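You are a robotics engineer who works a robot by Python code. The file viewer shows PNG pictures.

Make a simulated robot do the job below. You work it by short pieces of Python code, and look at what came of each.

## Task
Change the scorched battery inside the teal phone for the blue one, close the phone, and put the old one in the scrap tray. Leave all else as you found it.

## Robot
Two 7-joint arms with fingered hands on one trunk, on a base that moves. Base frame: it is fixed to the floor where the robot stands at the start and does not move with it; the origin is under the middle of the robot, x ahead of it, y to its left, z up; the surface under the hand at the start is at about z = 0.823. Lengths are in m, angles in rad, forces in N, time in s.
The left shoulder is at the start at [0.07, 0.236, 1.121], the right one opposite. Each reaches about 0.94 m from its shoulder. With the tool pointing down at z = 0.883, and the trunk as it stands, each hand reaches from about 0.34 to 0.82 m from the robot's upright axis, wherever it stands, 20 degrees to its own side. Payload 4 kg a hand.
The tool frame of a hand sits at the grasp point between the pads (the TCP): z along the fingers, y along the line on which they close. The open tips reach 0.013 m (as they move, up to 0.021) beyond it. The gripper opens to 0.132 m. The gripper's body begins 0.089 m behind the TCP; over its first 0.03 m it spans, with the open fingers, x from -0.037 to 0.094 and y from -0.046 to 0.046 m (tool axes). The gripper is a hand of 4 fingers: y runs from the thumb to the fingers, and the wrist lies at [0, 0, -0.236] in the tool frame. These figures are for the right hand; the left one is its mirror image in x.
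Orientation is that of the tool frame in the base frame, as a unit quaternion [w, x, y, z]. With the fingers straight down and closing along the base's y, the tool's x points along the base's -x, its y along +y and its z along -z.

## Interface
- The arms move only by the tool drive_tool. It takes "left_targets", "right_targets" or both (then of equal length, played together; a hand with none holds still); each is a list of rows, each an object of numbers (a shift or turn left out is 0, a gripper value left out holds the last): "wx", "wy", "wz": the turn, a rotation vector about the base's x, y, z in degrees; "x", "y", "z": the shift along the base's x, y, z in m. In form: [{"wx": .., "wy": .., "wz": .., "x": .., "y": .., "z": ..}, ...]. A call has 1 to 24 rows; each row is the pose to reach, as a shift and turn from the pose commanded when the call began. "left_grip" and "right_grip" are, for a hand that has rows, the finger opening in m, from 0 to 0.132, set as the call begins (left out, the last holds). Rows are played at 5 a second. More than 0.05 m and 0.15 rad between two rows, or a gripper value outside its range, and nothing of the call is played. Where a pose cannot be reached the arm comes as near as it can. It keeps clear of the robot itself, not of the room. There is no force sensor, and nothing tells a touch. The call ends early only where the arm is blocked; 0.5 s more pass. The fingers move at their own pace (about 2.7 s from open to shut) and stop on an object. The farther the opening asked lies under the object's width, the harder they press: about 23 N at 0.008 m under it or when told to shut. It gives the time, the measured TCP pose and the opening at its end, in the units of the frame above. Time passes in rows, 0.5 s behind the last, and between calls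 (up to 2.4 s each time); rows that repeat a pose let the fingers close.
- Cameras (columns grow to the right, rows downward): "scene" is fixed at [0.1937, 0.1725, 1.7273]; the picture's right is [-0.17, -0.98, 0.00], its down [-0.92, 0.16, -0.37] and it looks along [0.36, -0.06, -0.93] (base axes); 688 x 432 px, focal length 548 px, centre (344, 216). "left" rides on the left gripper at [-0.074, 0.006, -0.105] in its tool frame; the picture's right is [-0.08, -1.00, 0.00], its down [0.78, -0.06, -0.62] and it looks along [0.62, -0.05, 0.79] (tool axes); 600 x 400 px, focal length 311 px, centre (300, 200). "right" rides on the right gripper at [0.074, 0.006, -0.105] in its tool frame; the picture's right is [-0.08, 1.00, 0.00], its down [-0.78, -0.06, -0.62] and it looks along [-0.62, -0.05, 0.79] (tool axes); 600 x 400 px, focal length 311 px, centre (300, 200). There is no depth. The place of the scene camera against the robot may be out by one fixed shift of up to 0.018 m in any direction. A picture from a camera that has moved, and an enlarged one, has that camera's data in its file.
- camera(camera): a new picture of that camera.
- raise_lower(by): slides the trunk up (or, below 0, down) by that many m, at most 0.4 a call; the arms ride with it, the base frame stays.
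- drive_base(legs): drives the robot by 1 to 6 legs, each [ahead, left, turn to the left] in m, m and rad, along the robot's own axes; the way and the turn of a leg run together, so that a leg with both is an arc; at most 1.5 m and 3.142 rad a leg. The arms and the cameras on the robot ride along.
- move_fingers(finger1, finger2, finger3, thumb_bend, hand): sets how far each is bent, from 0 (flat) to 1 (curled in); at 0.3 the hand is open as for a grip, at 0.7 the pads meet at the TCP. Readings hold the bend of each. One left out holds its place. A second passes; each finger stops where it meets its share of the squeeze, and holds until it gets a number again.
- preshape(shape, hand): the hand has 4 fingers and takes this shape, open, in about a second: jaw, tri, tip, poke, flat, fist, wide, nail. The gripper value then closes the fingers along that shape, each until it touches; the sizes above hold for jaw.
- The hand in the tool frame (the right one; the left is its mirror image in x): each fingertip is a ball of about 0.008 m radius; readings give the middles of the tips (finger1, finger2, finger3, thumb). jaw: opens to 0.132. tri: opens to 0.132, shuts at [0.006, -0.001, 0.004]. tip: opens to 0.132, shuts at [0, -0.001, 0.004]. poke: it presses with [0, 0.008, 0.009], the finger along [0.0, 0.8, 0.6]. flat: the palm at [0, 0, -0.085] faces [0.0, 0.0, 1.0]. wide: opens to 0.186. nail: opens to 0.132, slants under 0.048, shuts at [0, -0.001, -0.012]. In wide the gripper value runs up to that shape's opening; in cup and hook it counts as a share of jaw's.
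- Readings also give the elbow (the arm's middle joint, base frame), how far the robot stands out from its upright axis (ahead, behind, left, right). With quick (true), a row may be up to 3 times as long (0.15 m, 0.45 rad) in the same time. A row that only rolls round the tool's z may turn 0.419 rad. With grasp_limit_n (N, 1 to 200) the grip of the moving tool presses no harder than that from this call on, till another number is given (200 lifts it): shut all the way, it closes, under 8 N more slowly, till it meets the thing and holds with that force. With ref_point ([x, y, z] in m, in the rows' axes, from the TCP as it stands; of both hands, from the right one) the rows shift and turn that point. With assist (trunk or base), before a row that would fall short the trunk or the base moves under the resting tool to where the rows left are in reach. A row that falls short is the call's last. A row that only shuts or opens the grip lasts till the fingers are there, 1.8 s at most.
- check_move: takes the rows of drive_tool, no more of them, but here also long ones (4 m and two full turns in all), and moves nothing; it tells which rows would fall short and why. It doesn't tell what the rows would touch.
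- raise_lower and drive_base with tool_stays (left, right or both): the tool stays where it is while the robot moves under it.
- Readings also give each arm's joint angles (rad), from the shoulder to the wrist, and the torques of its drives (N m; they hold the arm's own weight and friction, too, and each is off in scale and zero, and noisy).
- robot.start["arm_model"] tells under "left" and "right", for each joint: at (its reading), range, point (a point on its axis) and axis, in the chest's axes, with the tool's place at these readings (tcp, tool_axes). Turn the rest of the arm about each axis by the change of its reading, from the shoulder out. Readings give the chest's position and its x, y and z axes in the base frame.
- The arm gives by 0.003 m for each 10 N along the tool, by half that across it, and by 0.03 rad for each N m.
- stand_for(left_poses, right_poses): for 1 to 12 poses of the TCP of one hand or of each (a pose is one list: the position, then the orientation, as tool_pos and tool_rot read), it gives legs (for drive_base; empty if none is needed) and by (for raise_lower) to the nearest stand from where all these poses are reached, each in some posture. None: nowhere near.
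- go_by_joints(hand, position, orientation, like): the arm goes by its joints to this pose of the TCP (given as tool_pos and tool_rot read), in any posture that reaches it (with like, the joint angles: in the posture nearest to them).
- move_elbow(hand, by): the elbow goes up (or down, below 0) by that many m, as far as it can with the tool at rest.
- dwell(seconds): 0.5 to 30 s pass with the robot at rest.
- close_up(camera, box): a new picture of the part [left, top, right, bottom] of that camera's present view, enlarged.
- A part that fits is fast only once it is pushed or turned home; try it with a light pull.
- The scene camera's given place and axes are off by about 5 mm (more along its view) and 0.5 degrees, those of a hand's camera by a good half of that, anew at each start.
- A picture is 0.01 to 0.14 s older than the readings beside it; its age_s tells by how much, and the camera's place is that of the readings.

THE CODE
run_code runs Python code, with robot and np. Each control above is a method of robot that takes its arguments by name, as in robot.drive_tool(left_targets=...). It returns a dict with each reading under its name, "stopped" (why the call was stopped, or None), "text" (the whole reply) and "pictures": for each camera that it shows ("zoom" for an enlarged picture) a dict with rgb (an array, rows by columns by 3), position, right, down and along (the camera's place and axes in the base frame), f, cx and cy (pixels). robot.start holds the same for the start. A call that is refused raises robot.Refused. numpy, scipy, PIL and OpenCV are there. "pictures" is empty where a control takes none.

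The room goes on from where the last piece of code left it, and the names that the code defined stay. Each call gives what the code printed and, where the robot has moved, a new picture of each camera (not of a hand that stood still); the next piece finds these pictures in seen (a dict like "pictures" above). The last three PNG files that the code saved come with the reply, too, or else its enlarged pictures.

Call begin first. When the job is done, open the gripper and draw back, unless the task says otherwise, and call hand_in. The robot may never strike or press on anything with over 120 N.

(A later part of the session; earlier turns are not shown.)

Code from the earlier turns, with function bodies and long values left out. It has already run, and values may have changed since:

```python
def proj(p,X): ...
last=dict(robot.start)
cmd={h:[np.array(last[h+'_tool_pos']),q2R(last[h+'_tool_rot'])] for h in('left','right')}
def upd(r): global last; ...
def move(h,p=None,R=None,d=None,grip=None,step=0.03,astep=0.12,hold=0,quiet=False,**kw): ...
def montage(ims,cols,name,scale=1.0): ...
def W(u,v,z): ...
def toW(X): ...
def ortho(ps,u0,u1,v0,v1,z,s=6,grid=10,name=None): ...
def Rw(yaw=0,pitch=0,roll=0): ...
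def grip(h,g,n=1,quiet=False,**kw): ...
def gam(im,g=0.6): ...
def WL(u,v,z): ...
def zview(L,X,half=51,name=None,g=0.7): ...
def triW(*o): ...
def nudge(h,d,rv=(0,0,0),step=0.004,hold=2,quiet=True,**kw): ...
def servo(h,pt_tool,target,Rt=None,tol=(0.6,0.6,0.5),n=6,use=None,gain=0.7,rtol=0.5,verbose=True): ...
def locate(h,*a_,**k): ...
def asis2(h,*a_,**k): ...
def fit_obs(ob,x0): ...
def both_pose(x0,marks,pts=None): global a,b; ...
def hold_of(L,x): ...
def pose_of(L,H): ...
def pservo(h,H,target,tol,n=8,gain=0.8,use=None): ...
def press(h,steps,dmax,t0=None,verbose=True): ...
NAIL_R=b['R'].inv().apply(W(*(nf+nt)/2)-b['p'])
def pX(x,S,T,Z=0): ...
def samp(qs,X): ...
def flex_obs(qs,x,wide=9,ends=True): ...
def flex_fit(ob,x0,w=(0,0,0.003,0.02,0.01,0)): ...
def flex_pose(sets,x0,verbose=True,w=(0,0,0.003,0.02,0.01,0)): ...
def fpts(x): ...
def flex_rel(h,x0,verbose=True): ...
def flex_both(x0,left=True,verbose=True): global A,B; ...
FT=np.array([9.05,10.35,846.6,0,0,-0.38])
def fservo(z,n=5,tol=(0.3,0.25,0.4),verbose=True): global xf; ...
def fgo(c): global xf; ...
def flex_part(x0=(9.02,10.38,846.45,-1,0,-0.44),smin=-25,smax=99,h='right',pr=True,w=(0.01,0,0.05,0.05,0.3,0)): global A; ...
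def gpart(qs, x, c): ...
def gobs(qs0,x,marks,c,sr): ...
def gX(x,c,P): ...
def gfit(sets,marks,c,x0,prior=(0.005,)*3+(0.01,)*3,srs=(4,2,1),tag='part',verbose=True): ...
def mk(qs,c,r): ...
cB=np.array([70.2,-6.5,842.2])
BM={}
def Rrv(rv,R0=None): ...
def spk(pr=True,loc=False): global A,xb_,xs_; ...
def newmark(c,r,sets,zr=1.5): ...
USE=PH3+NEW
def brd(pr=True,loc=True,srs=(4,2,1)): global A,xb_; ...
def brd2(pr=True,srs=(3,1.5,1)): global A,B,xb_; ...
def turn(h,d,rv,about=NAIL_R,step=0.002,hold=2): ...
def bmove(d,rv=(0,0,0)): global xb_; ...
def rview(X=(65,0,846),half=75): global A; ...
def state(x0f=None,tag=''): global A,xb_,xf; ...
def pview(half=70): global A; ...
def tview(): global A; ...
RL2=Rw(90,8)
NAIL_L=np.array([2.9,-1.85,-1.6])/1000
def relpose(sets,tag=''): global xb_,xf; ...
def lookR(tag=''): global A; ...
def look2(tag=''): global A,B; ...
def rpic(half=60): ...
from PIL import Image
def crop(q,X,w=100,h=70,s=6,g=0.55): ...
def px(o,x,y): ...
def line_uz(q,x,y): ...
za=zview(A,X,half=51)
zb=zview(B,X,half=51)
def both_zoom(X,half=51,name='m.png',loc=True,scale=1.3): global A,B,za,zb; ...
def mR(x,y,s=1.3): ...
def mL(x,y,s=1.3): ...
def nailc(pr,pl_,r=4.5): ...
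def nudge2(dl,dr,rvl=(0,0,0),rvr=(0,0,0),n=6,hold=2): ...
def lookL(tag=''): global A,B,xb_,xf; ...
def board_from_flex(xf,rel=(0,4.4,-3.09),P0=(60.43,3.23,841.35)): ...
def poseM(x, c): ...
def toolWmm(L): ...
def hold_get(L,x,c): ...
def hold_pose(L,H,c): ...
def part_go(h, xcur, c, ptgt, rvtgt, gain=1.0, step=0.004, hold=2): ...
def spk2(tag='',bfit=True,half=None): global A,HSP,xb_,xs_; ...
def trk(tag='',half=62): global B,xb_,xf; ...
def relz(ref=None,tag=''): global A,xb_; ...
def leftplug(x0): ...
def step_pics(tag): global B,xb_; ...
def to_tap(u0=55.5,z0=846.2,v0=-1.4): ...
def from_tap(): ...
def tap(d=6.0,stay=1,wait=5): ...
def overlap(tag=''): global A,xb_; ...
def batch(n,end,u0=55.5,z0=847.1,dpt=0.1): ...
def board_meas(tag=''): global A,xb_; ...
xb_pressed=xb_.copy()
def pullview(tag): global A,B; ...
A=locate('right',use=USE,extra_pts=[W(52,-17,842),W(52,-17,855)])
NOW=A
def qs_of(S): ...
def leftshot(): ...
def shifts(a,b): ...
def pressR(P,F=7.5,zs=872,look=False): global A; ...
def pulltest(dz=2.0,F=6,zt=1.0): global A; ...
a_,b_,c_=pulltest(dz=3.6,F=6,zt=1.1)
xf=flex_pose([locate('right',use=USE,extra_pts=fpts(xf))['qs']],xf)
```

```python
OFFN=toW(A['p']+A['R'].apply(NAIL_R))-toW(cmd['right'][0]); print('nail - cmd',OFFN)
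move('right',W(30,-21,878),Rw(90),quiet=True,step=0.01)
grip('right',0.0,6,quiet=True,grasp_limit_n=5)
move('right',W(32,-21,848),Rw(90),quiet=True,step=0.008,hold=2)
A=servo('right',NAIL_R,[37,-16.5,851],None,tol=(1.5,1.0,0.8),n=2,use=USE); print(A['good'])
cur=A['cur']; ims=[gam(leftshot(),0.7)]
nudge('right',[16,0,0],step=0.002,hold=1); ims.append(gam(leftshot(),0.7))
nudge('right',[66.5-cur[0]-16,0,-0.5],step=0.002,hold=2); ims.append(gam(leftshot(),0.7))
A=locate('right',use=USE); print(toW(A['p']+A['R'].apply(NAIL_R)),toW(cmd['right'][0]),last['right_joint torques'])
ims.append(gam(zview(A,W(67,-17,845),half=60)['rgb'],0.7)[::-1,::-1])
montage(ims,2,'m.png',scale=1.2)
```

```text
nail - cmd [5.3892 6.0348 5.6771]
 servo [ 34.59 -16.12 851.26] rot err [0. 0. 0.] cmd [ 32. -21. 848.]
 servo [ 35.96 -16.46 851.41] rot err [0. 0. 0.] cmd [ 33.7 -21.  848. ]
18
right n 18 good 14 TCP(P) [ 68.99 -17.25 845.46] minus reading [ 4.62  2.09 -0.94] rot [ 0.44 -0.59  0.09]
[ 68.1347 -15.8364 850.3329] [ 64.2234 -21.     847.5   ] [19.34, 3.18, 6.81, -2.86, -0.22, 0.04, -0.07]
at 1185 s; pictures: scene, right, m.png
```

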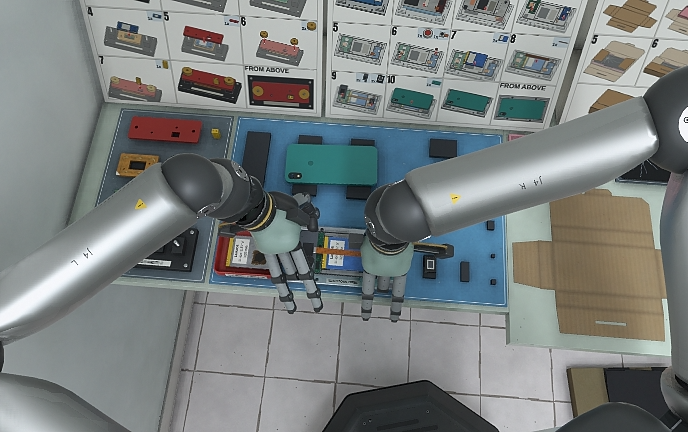

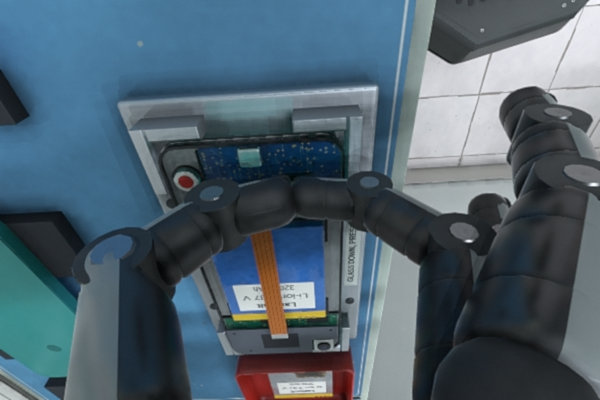

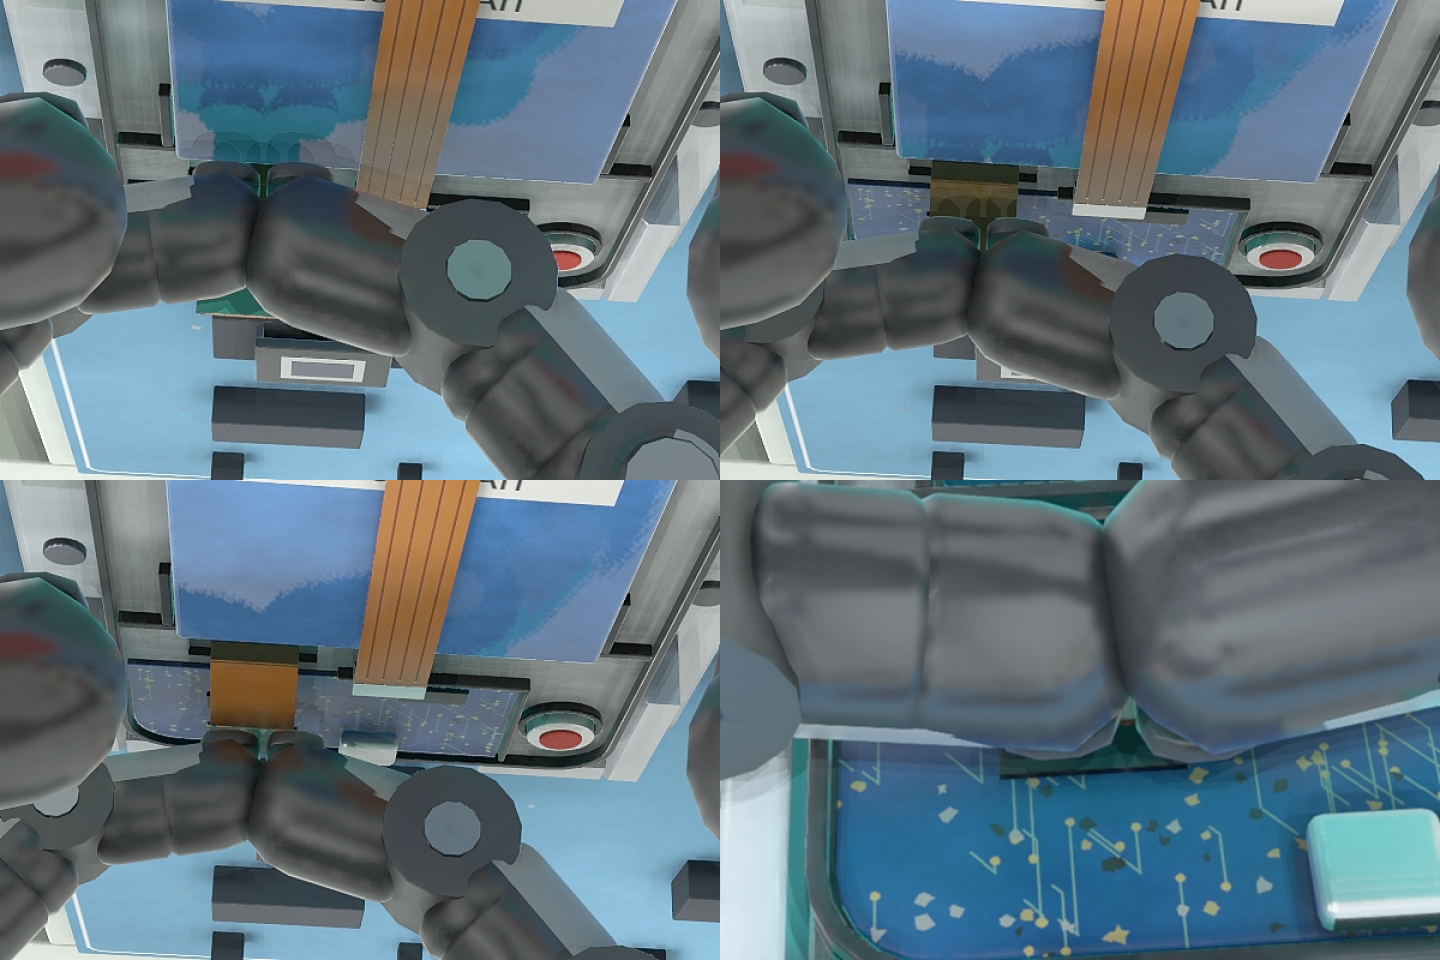

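```python
nudge('right',[-0.8,-0.8,-3],step=0.001,hold=2)
t0=press('right',[2,1.5,1.5,1.5,1.5,1.5,1.5],3.8)
upd(robot.dwell(seconds=1))
ims=[gam(leftshot(),0.7)]
nudge('right',[0,0,13],step=0.0015,hold=2); ims.append(gam(leftshot(),0.7)); print(toW(cmd['right'][0]))
montage(ims,2,'m.png',scale=1.3)
```

```text
cmd z 842.5 read z 842.9 torque drop 0.0 thumb [0.0003, -0.009, -0.012]
 cmd z 841.0 read z 842.6 torque drop 0.63 thumb [0.0003, -0.009, -0.012]
 cmd z 839.5 read z 841.6 torque drop 1.82 thumb [-0.0003, -0.0095, -0.0135]
 cmd z 838.0 read z 841.1 torque drop 3.13 thumb [-0.0003, -0.0095, -0.0135]
 cmd z 836.5 read z 840.7 torque drop 2.93 thumb [0.0, -0.009, -0.0142]
 cmd z 835.0 read z 840.4 torque drop 3.59 thumb [0.0, -0.009, -0.0142]
 cmd z 833.5 read z 841.9 torque drop 4.53 thumb [0.0, -0.009, -0.0142]
[ 63.4234 -21.8    846.5   ]
at 1193 s; pictures: scene, m.png
```

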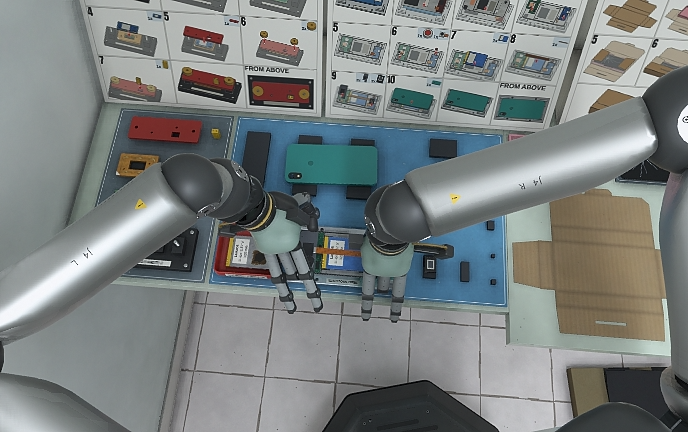

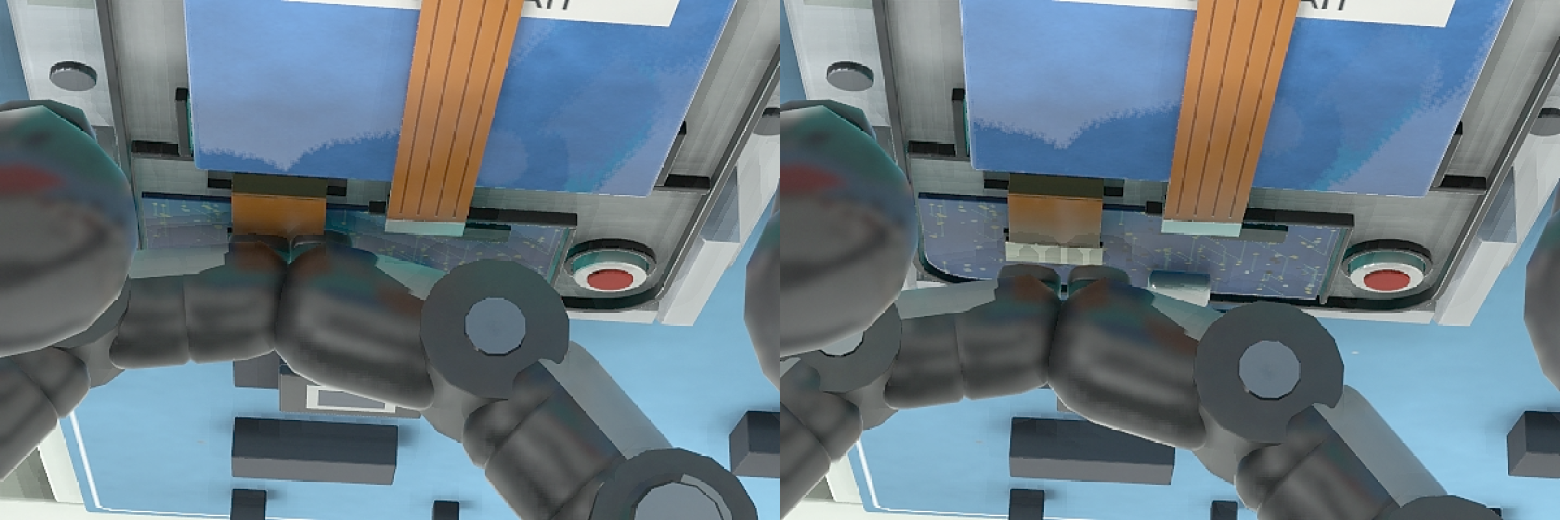

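```python
nudge('right',[0,0,28],step=0.006,hold=0)
grip('right',0.05,4,quiet=True)
move('right',W(45,0,878),Rw(90),quiet=True,step=0.01,hold=3)
board_meas('after tab')
A=locate('right',use=USE,extra_pts=fpts(xf)+[W(66,-17,844)]); xf=flex_pose([A['qs']],xf); TOP4=A
ortho(A['qs'],-62,92,-42,42,844.5,s=8,name='o.png')
zview(A,W(62,-10,844),half=60,name='r.png');
```

```text
after tab board [ 0.    0.28  0.27 -0.21 -0.08  0.15] n 15 good 15 med 0.011
right n 25 good 21 TCP(P) [ 49.18   5.63 879.76] minus reading [3.82 1.84 0.66] rot [ 0.65 -0.59 -0.09]
flex [  0.24   3.52 846.72  -0.31   1.8   -0.36] n 52 ends 2 rms 0.014 stations [-48, -46, -42, -36, -22, -14, 14, 22, 30, 36, 42, 46, 48]
at 1198 s; pictures: scene, right, o.png, r.png
```

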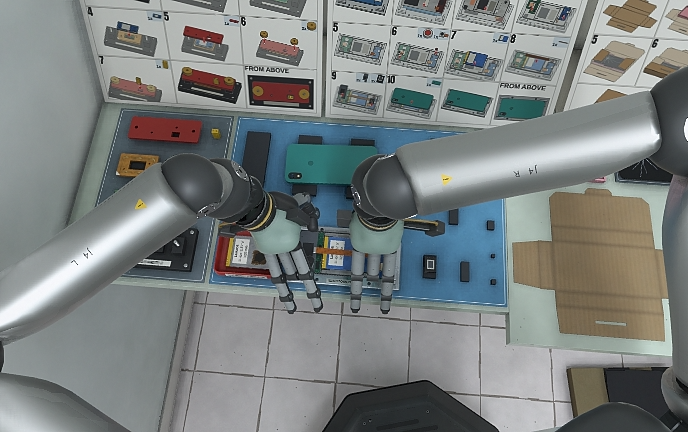

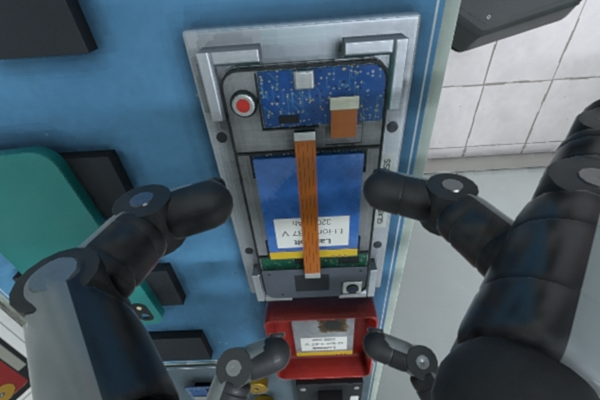

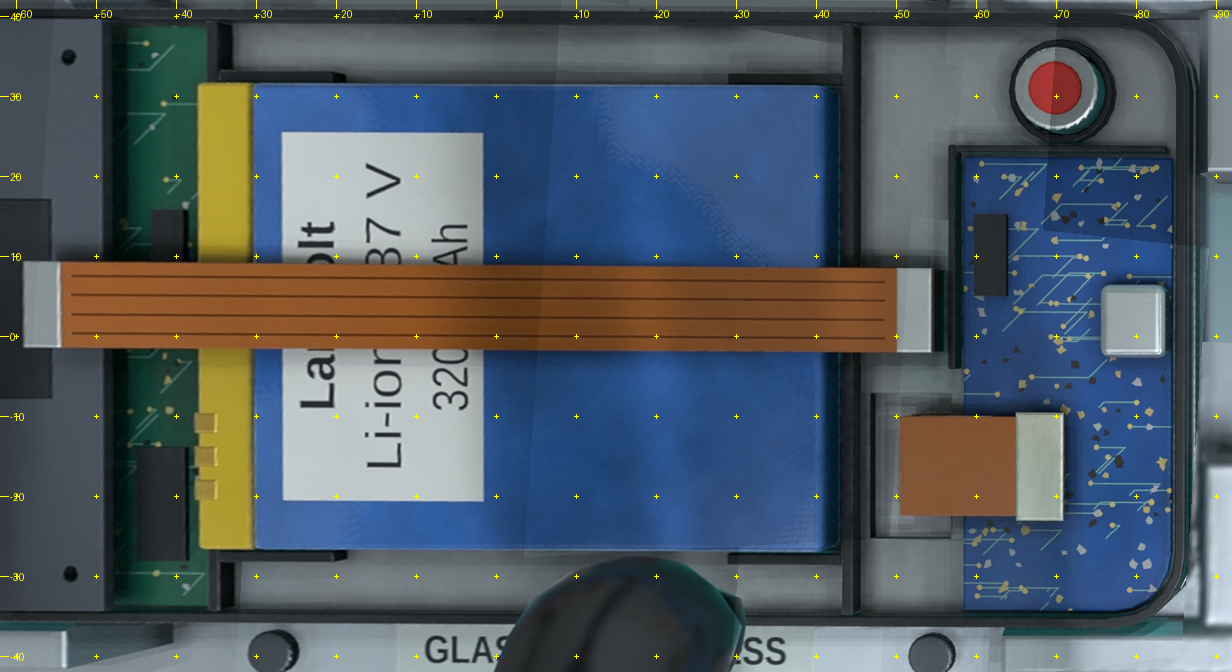

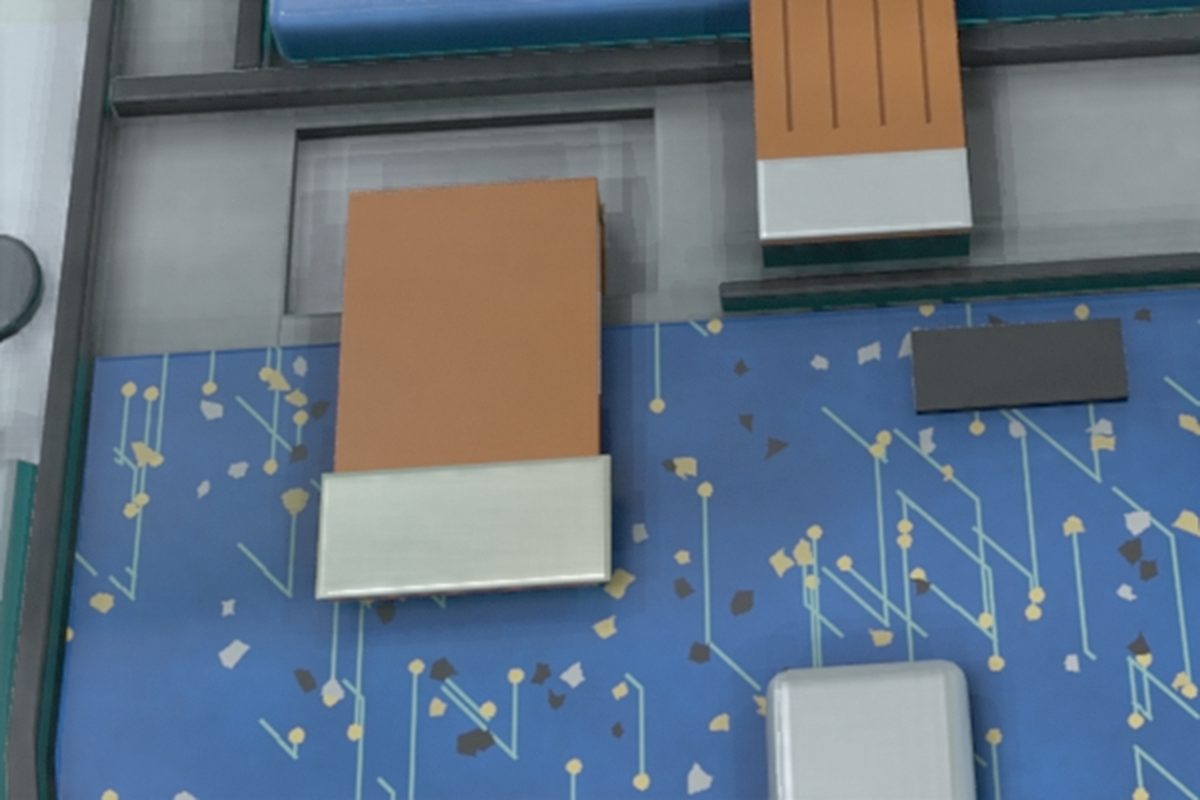

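```python
def slotgap(img=None,show=False):
    # tab edges and slot edges along one image row of the fixed left camera
    z=robot.close_up(camera='left',box=bxT)['pictures']['zoom']; return z['rgb']
B=locate('left',use=USE); u_,v_=proj(B['qs'][0],W(54,-17,843)); bxT=[int(u_-51),int(v_-34),int(u_+51),int(v_+34)]
G0=slotgap(); Image.fromarray(gam(G0,0.6)[120:280,180:420]).resize((1200,800),Image.BICUBIC).save('l0.png')
OFFN=np.array([4.2,4.8,3.9])
grip('right',0.0,6,quiet=True,grasp_limit_n=5)
pressR([1,-13.5,845.6],F=8.5)
G1=slotgap(); Image.fromarray(gam(G1,0.6)[120:280,180:420]).resize((1200,800),Image.BICUBIC).save('l1.png')
```

```text
left n 16 good 11 TCP(P) [-53.62  -2.81 888.75] minus reading [-2.12  1.7  -1.54] rot [ 1.25 -1.05 -0.41]
over [  1.  -13.7 850. ]
drop 9.02 cmd [ -1.3 -19.2 831.8]
at 1214 s; pictures: scene, right, l0.png, l1.png
```

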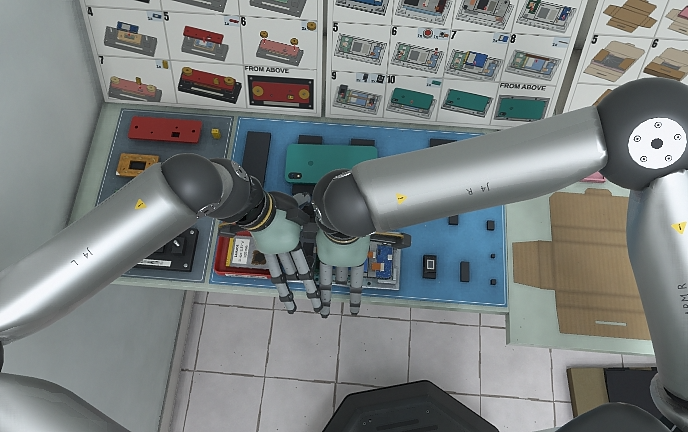

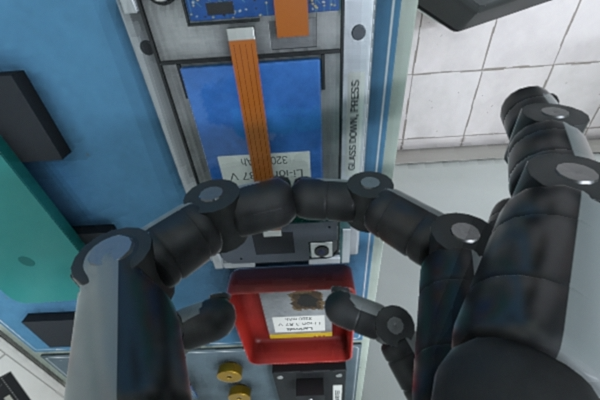

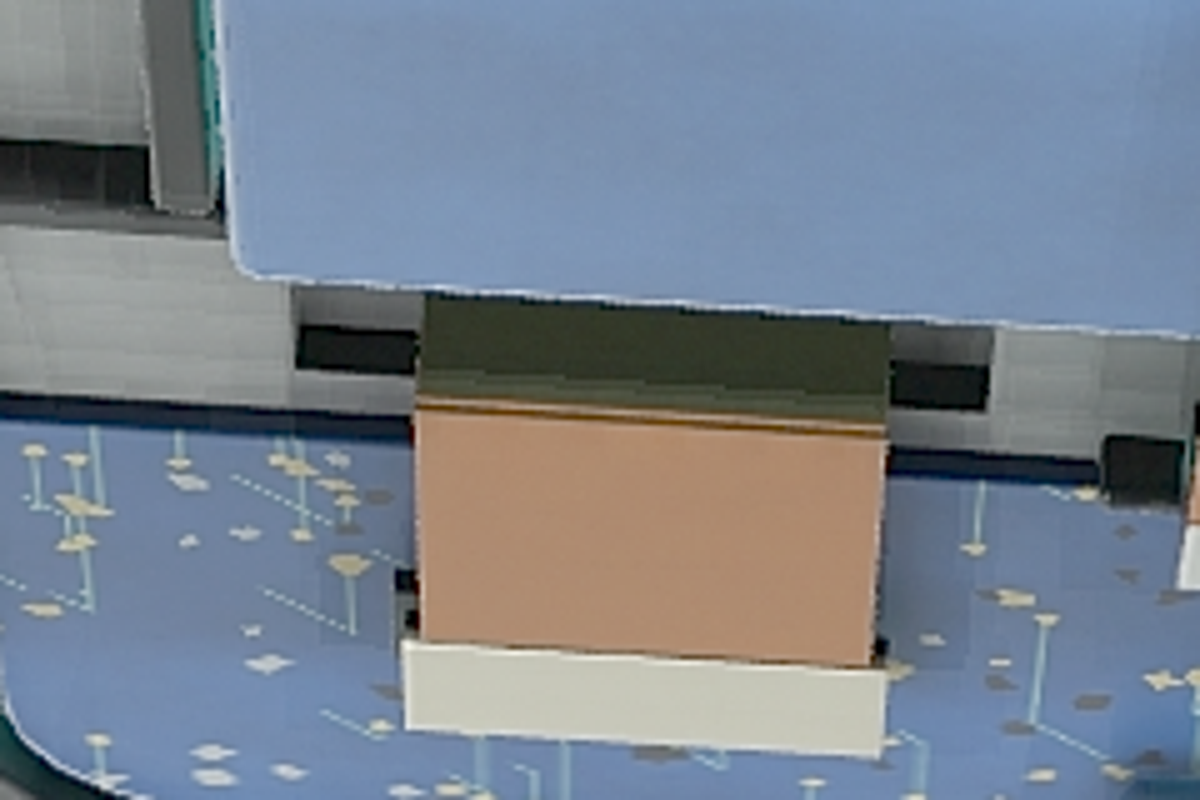

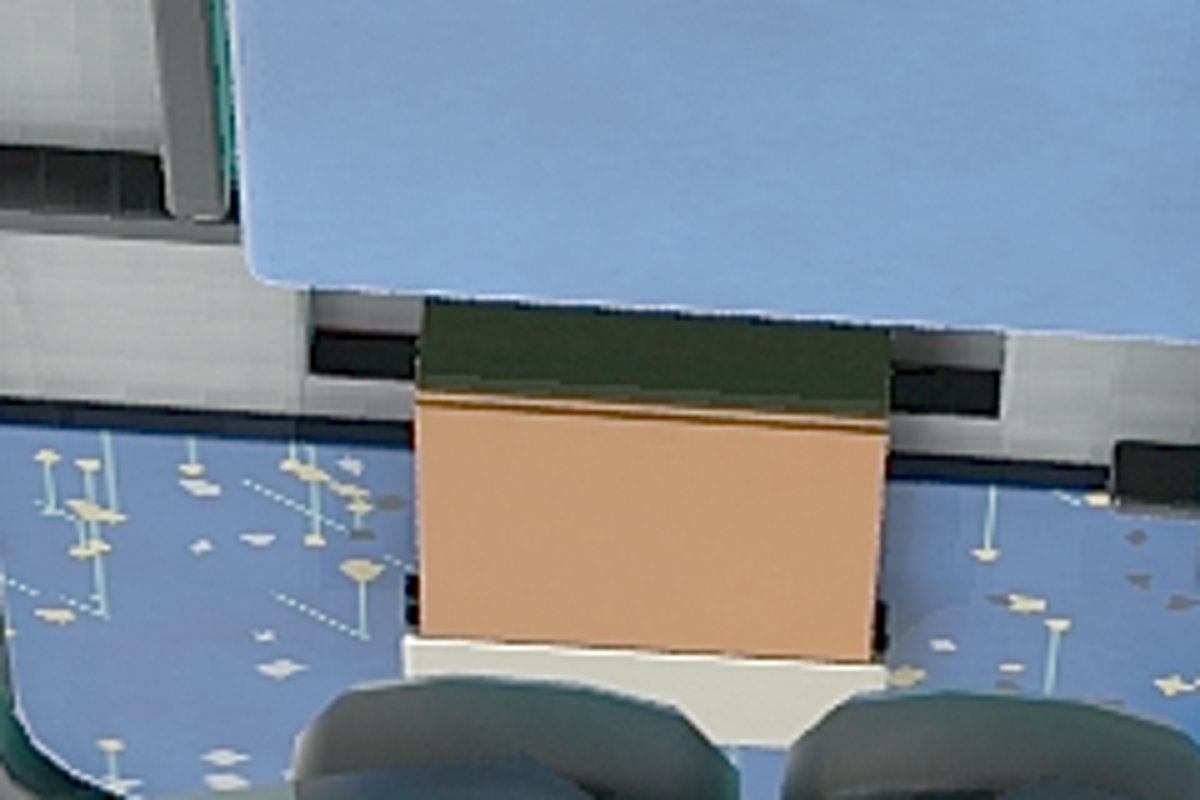

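```python
move('right',W(48,5,878),Rw(90),quiet=True,step=0.012)
grip('right',0.05,4,quiet=True)
A=locate('right',use=USE,extra_pts=fpts(xf)); xf=flex_pose([A['qs']],xf); TOP5=A
pL=toW(pX(xf,np.array(-52.0),0.)); print('left plug',pL)
grip('left',0.013,4,quiet=True,grasp_limit_n=4)
move('left',WL(*(pL+[2.3,-2,16]))-RL2.apply(NAIL_L),RL2,quiet=True,hold=2,step=0.008)
def servoL(target,tol=(0.5,0.5,0.4),n=3):
    global B
    B=servo('left',NAIL_L,target,None,tol=tol,n=n,use=USE)
    print('   good',B['good'])
servoL(pL+[0.3,-0.2,4.5],tol=(0.7,0.7,0.7),n=3)
both_zoom(pL+[0,0,2],half=51);
```

```text
right n 24 good 21 TCP(P) [ 52.01   7.69 878.57] minus reading [2.54 0.99 0.77] rot [ 0.78 -0.7  -0.07]
flex [ -0.33   3.58 846.76  -0.29   1.76  -0.32] n 52 ends 2 rms 0.014 stations [-48, -46, -42, -36, -22, -14, 14, 22, 30, 36, 42, 46, 48]
left plug [-52.3017   3.8735 848.3537]
 servo [-51.86   2.57 862.85] rot err [0. 0. 0.] cmd [-51.   -0.2 860.1]
 servo [-50.37   4.1  852.65] rot err [0. 0. 0.] cmd [-51.    0.6 851. ]
 servo [-52.     3.65 853.31] rot err [0. 0. 0.] cmd [-52.2   0.3 851. ]
   good 8
at 1222 s; pictures: scene, right, left, m.png
```

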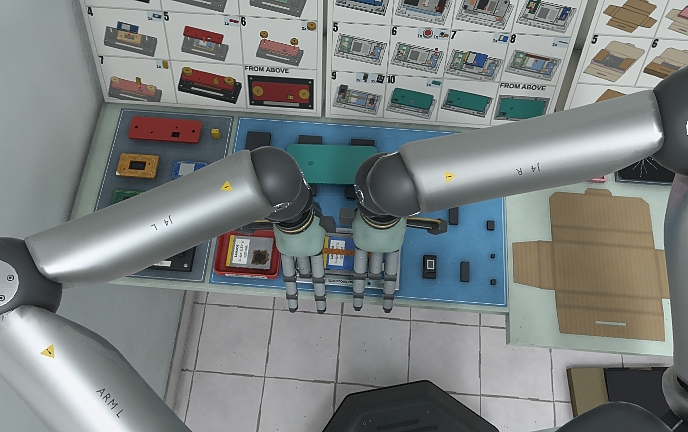

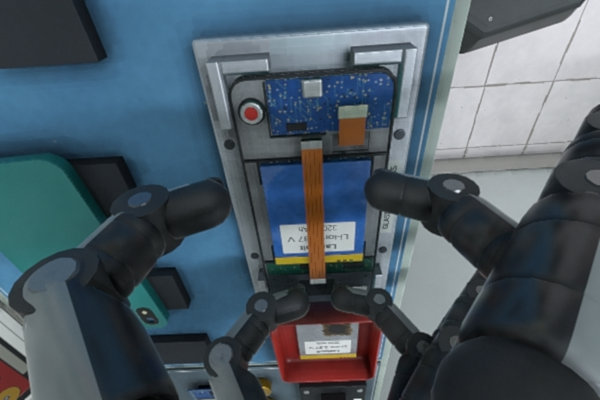

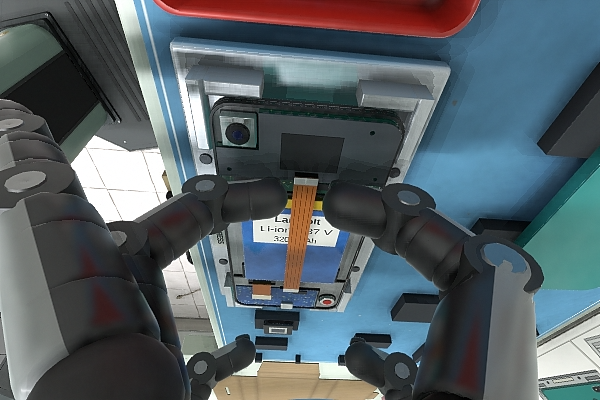

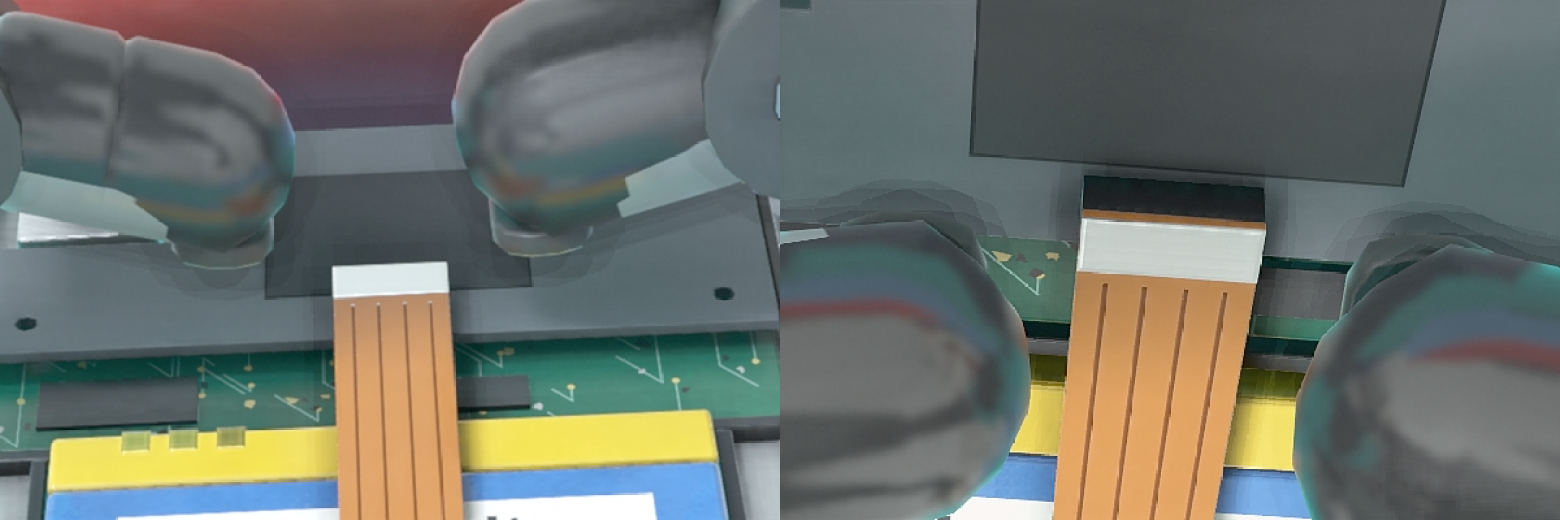

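```python
nf_=nailc(mR(222,269),mL(915,221)); nt_=nailc(mR(540,257),mL(1437,243)); print(nf_,nt_)
c1=triW((za,*mR(333,299)),(zb,*mL(1076,270))); c2=triW((za,*mR(449,293)),(zb,*mL(1259,284)))
pc=(c1+c2)/2+[-2.15,0,0.07]; e=(nf_+nt_)/2-pc; print('plug',pc,'nail mid - plug',e)
d=np.array([0.3,0,-2.1])-e; print('move',d)
nudge('left',d*[0.8,0.8,1],step=0.001,hold=2)
both_zoom(pL+[0,0,1],half=51); print(toW(B['p']+B['R'].apply(NAIL_L)),last['left_joint torques'])
```

```text
[-52.5816 -10.9272 853.5774] [-52.9524  17.2149 853.1983]
[-49.51  -1.32 848.72] [array([-0.8,  0.1]), array([-1.3, -0.1])]
[-49.46   9.16 848.91] [array([-0.8,  0.1]), array([-1.2, -0.1])]
plug [-51.6392   3.9208 848.8848] nail mid - plug [-1.1278 -0.7769  4.503 ]
move [ 1.4278  0.7769 -6.603 ]
[-51.2022   4.1523 845.6809] [17.99, -0.65, 7.65, -2.2, 0.34, 0.26, 0.24]
at 1224 s; pictures: scene, left, m.png
```

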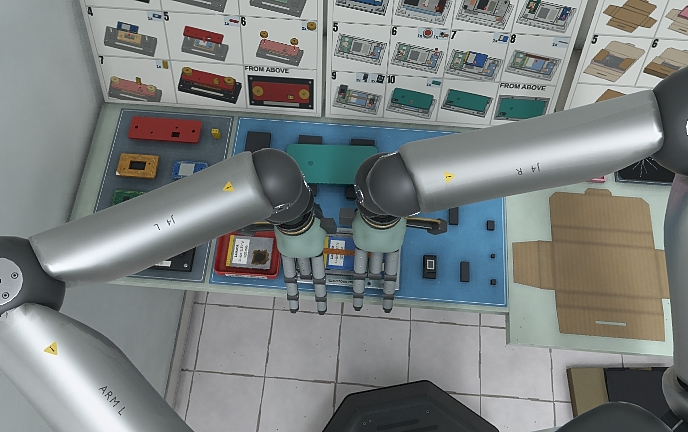

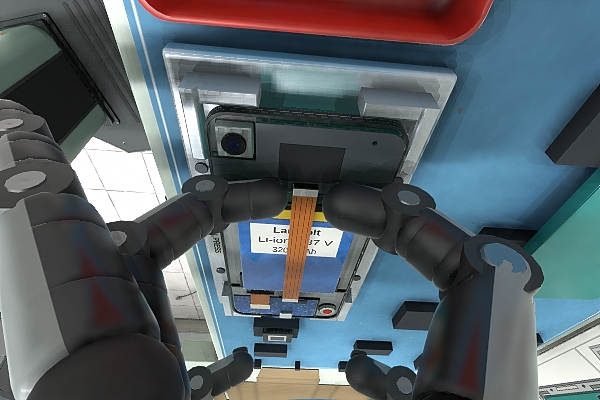

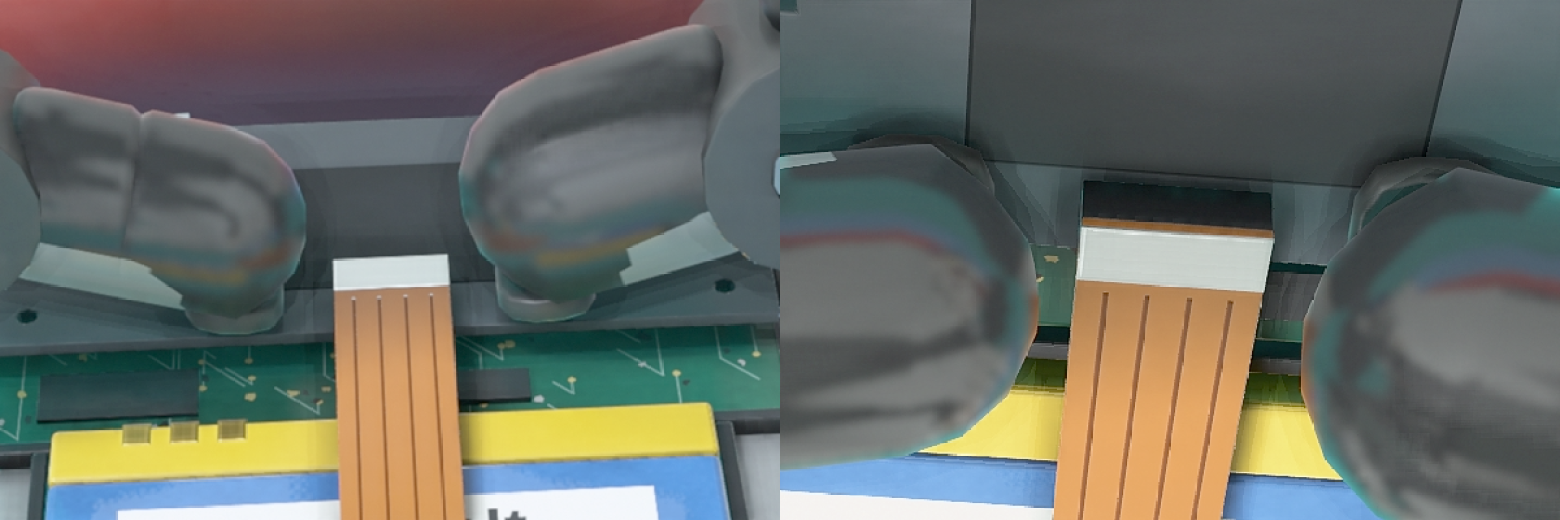

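```python
nf_=nailc(mR(235,334),mL(905,134)); nt_=nailc(mR(545,323),mL(1425,157))
c1=triW((za,*mR(334,290)),(zb,*mL(1079,280))); c2=triW((za,*mR(450,284)),(zb,*mL(1267,293)))
pc=(c1+c2)/2+[-2.15,0,0.07]; e=(nf_+nt_)/2-pc; print('plug',pc,'nail mid - plug',e)
nudge('left',[0,0,np.clip(-2.1-e[2],0,1.2)],step=0.001,hold=2)
grip('left',0.001,8,grasp_limit_n=4)
def fR(tag=''):
    global A,xf
    A=locate('right',use=USE,extra_pts=fpts(xf),verbose=False); xf=flex_pose([A['qs']],xf,verbose=False)
    print(tag,'flex',np.round(xf,2),'R plug',np.round(toW(pX(xf,np.array(52.2),0.)),2),'L plug',np.round(toW(pX(xf,np.array(-52.2),0.)),2),'lm',A['good'],'cmdL',np.round(toW(cmd['left'][0]),1),'gap',last['left_finger_gap'])
fR('pinched'); ims=both_zoom(pL+[0,0,1],half=51,name=None)
nudge('left',[0,0,3],step=0.001,hold=2); xf[2]+=2; fR('lifted'); ims+=both_zoom(pL+[0,0,1],half=51,name=None)
montage(ims,2,'m.png',scale=1.2)
```

```text
[-49.58  -0.96 848.77] [array([-0.7,  0. ]), array([-1.1, -0.1])]
[-49.58   9.42 848.91] [array([ 0.1, -0. ]), array([0.2, 0. ])]
plug [-51.7305   4.2309 848.9096] nail mid - plug [-0.6756 -0.3439 -3.3902]
left ask 0.001 gap 0.0041 bend [0.18, 0.74, 0.18, 0.89] tips [[-0.0223, 0.087, 0.0001], [-0.0007, 0.0082, -0.0106], [0.0238, 0.087, -0.0016], [0.0, -0.0133, -0.0132]]
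pinched flex [ -0.34   3.89 848.78  -0.26  -0.16  -0.95] R plug [ 51.86   3.03 848.93] L plug [-52.53   4.75 848.63] lm 12 cmdL [-51.    0.9 845.6] gap 0.0041
lifted flex [ -0.33   5.13 852.5   -0.27  -0.12  -0.86] R plug [ 51.87   4.35 852.61] L plug [-52.52   5.92 852.39] lm 14 cmdL [-51.    0.9 848.6] gap 0.0041
at 1229 s; pictures: scene, left, m.png
```

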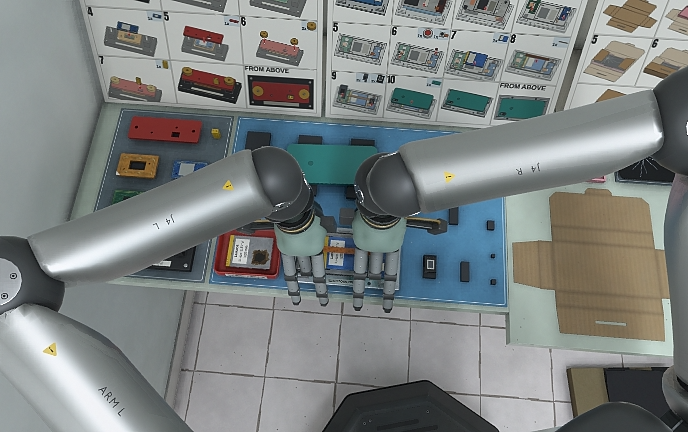

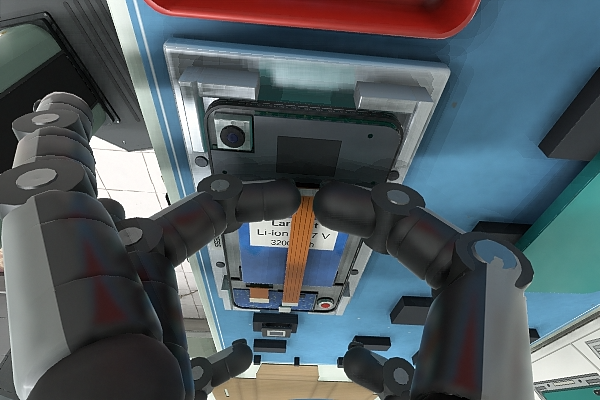

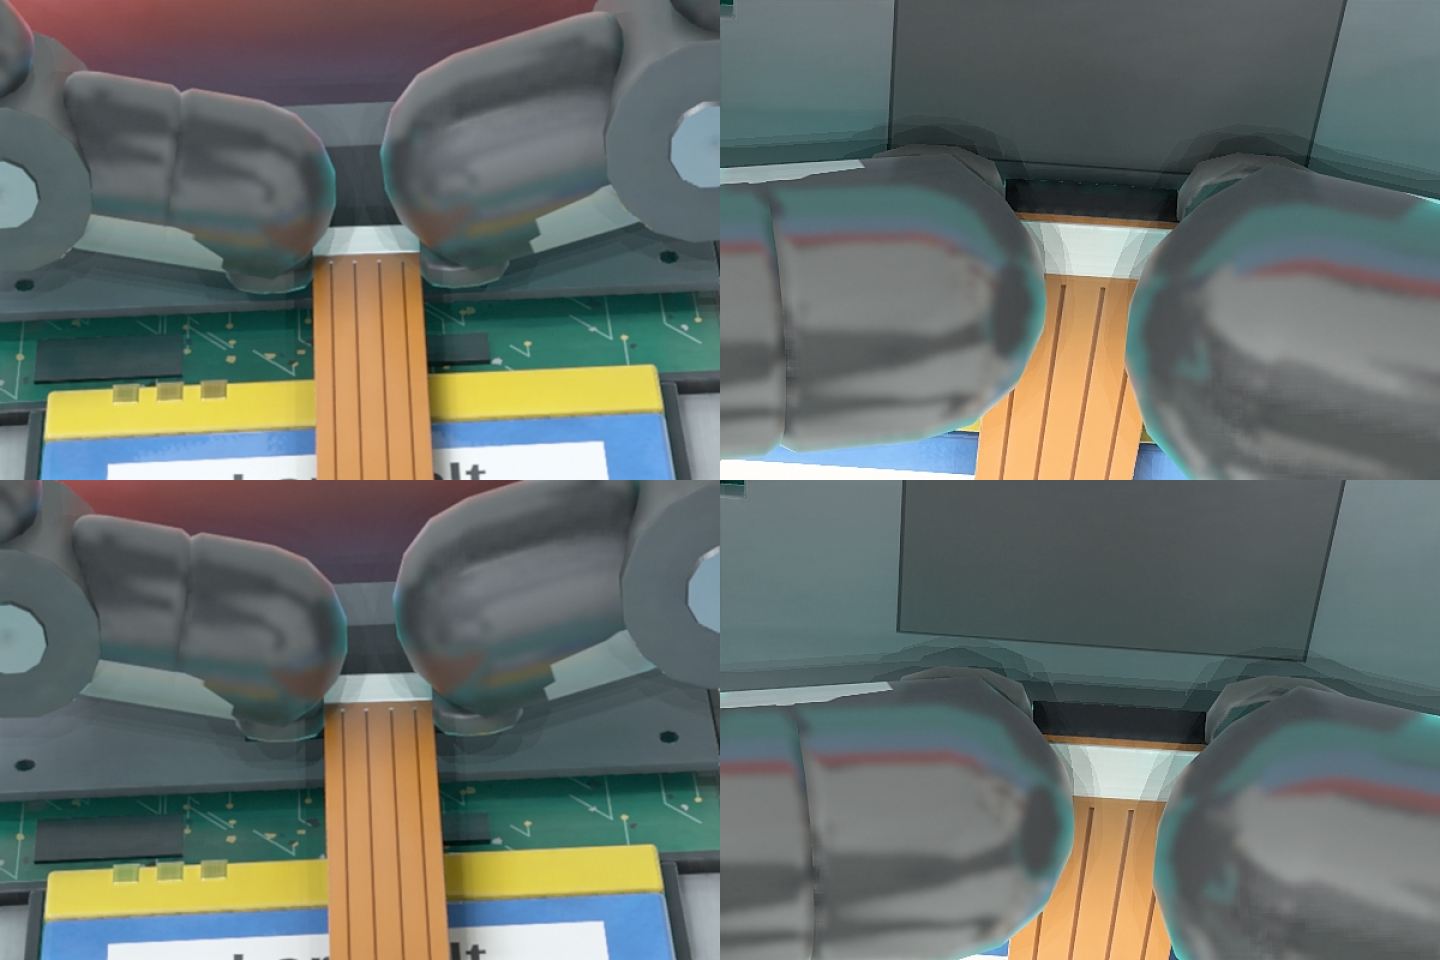

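```python
def fserveL(zL,zR,n=4,tol=(0.3,0.25,0.35),tolr=0.15):
    global xf
    for i in range(n+1):
        PL=toW(pX(xf,np.array(-52.2),0.)); tgt=toW(pX(FT,np.array(-52.2),0.)); tgt[2]=zL
        e=tgt-PL; ey=FT[5]-xf[5]; ep=np.degrees((zL-zR)/104.4)-xf[4]
        if i==n or ((np.abs(e)<tol).all() and abs(ey)<tolr and abs(ep)<0.3): break
        g=np.where(np.abs(e)>2,1-0.4/np.maximum(np.abs(e),1),0.75); d=np.where(np.abs(e)<np.array(tol)*0.6,0,e*g)
        rv=np.array([0,ep*0.7 if abs(ep)>0.15 else 0,ey*0.7 if abs(ey)>0.08 else 0])
        turn('left',d,rv,about=NAIL_L,step=0.0015)
        xf=xf+np.r_[d+[0,52.2*np.radians(rv[2]),-52.2*np.radians(rv[1])],rv]; fR('it%d'%i)
fserveL(851,851,n=3,tol=(0.5,0.4,0.6),tolr=0.25)
fserveL(848.6,848.0,n=4)
ims=both_zoom([-43,10.7,846],half=51,name=None); ims+=both_zoom([61,10,845],half=51,name=None,loc=False)
montage(ims,2,'m.png',scale=1.2)
```

```text
it0 flex [  9.83  10.1  852.48  -0.37  -0.5   -0.53] R plug [ 62.03   9.62 852.94] L plug [-42.36  10.58 852.02] lm 13 cmdL [-42.1   5.3 847.5] gap 0.0041
it1 flex [  8.8    9.76 851.3   -0.35  -0.16  -0.54] R plug [ 61.     9.26 851.45] L plug [-43.4   10.25 851.15] lm 13 cmdL [-42.7   5.3 846.8] gap 0.0041
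it2 flex [  8.82   9.8  850.42  -0.37  -0.14  -0.55] R plug [ 61.01   9.31 850.55] L plug [-43.38  10.3  850.29] lm 13 cmdL [-42.7   5.6 846.8] gap 0.0041
it0 flex [  8.97  11.14 849.24  -0.4    0.3   -0.01] R plug [ 61.17  11.13 848.96] L plug [-43.23  11.15 849.52] lm 13 cmdL [-42.5   5.9 845.5] gap 0.0041
it1 flex [  8.97  10.31 847.95  -0.44   0.66  -0.48] R plug [ 61.17   9.87 847.35] L plug [-43.22  10.75 848.55] lm 12 cmdL [-42.5   5.6 844.8] gap 0.0041
it2 flex [  8.87  10.38 848.22  -0.45   0.65  -0.47] R plug [ 61.07   9.95 847.63] L plug [-43.32  10.81 848.81] lm 12 cmdL [-42.5   5.6 844.8] gap 0.0041
it3 flex [  9.19   9.22 848.9   -0.48  -0.28  -0.56] R plug [ 61.39   8.71 849.16] L plug [-43.01   9.73 848.64] lm 13 cmdL [-42.5   5.6 844.7] gap 0.0041
at 1235 s; pictures: scene, left, m.png
```

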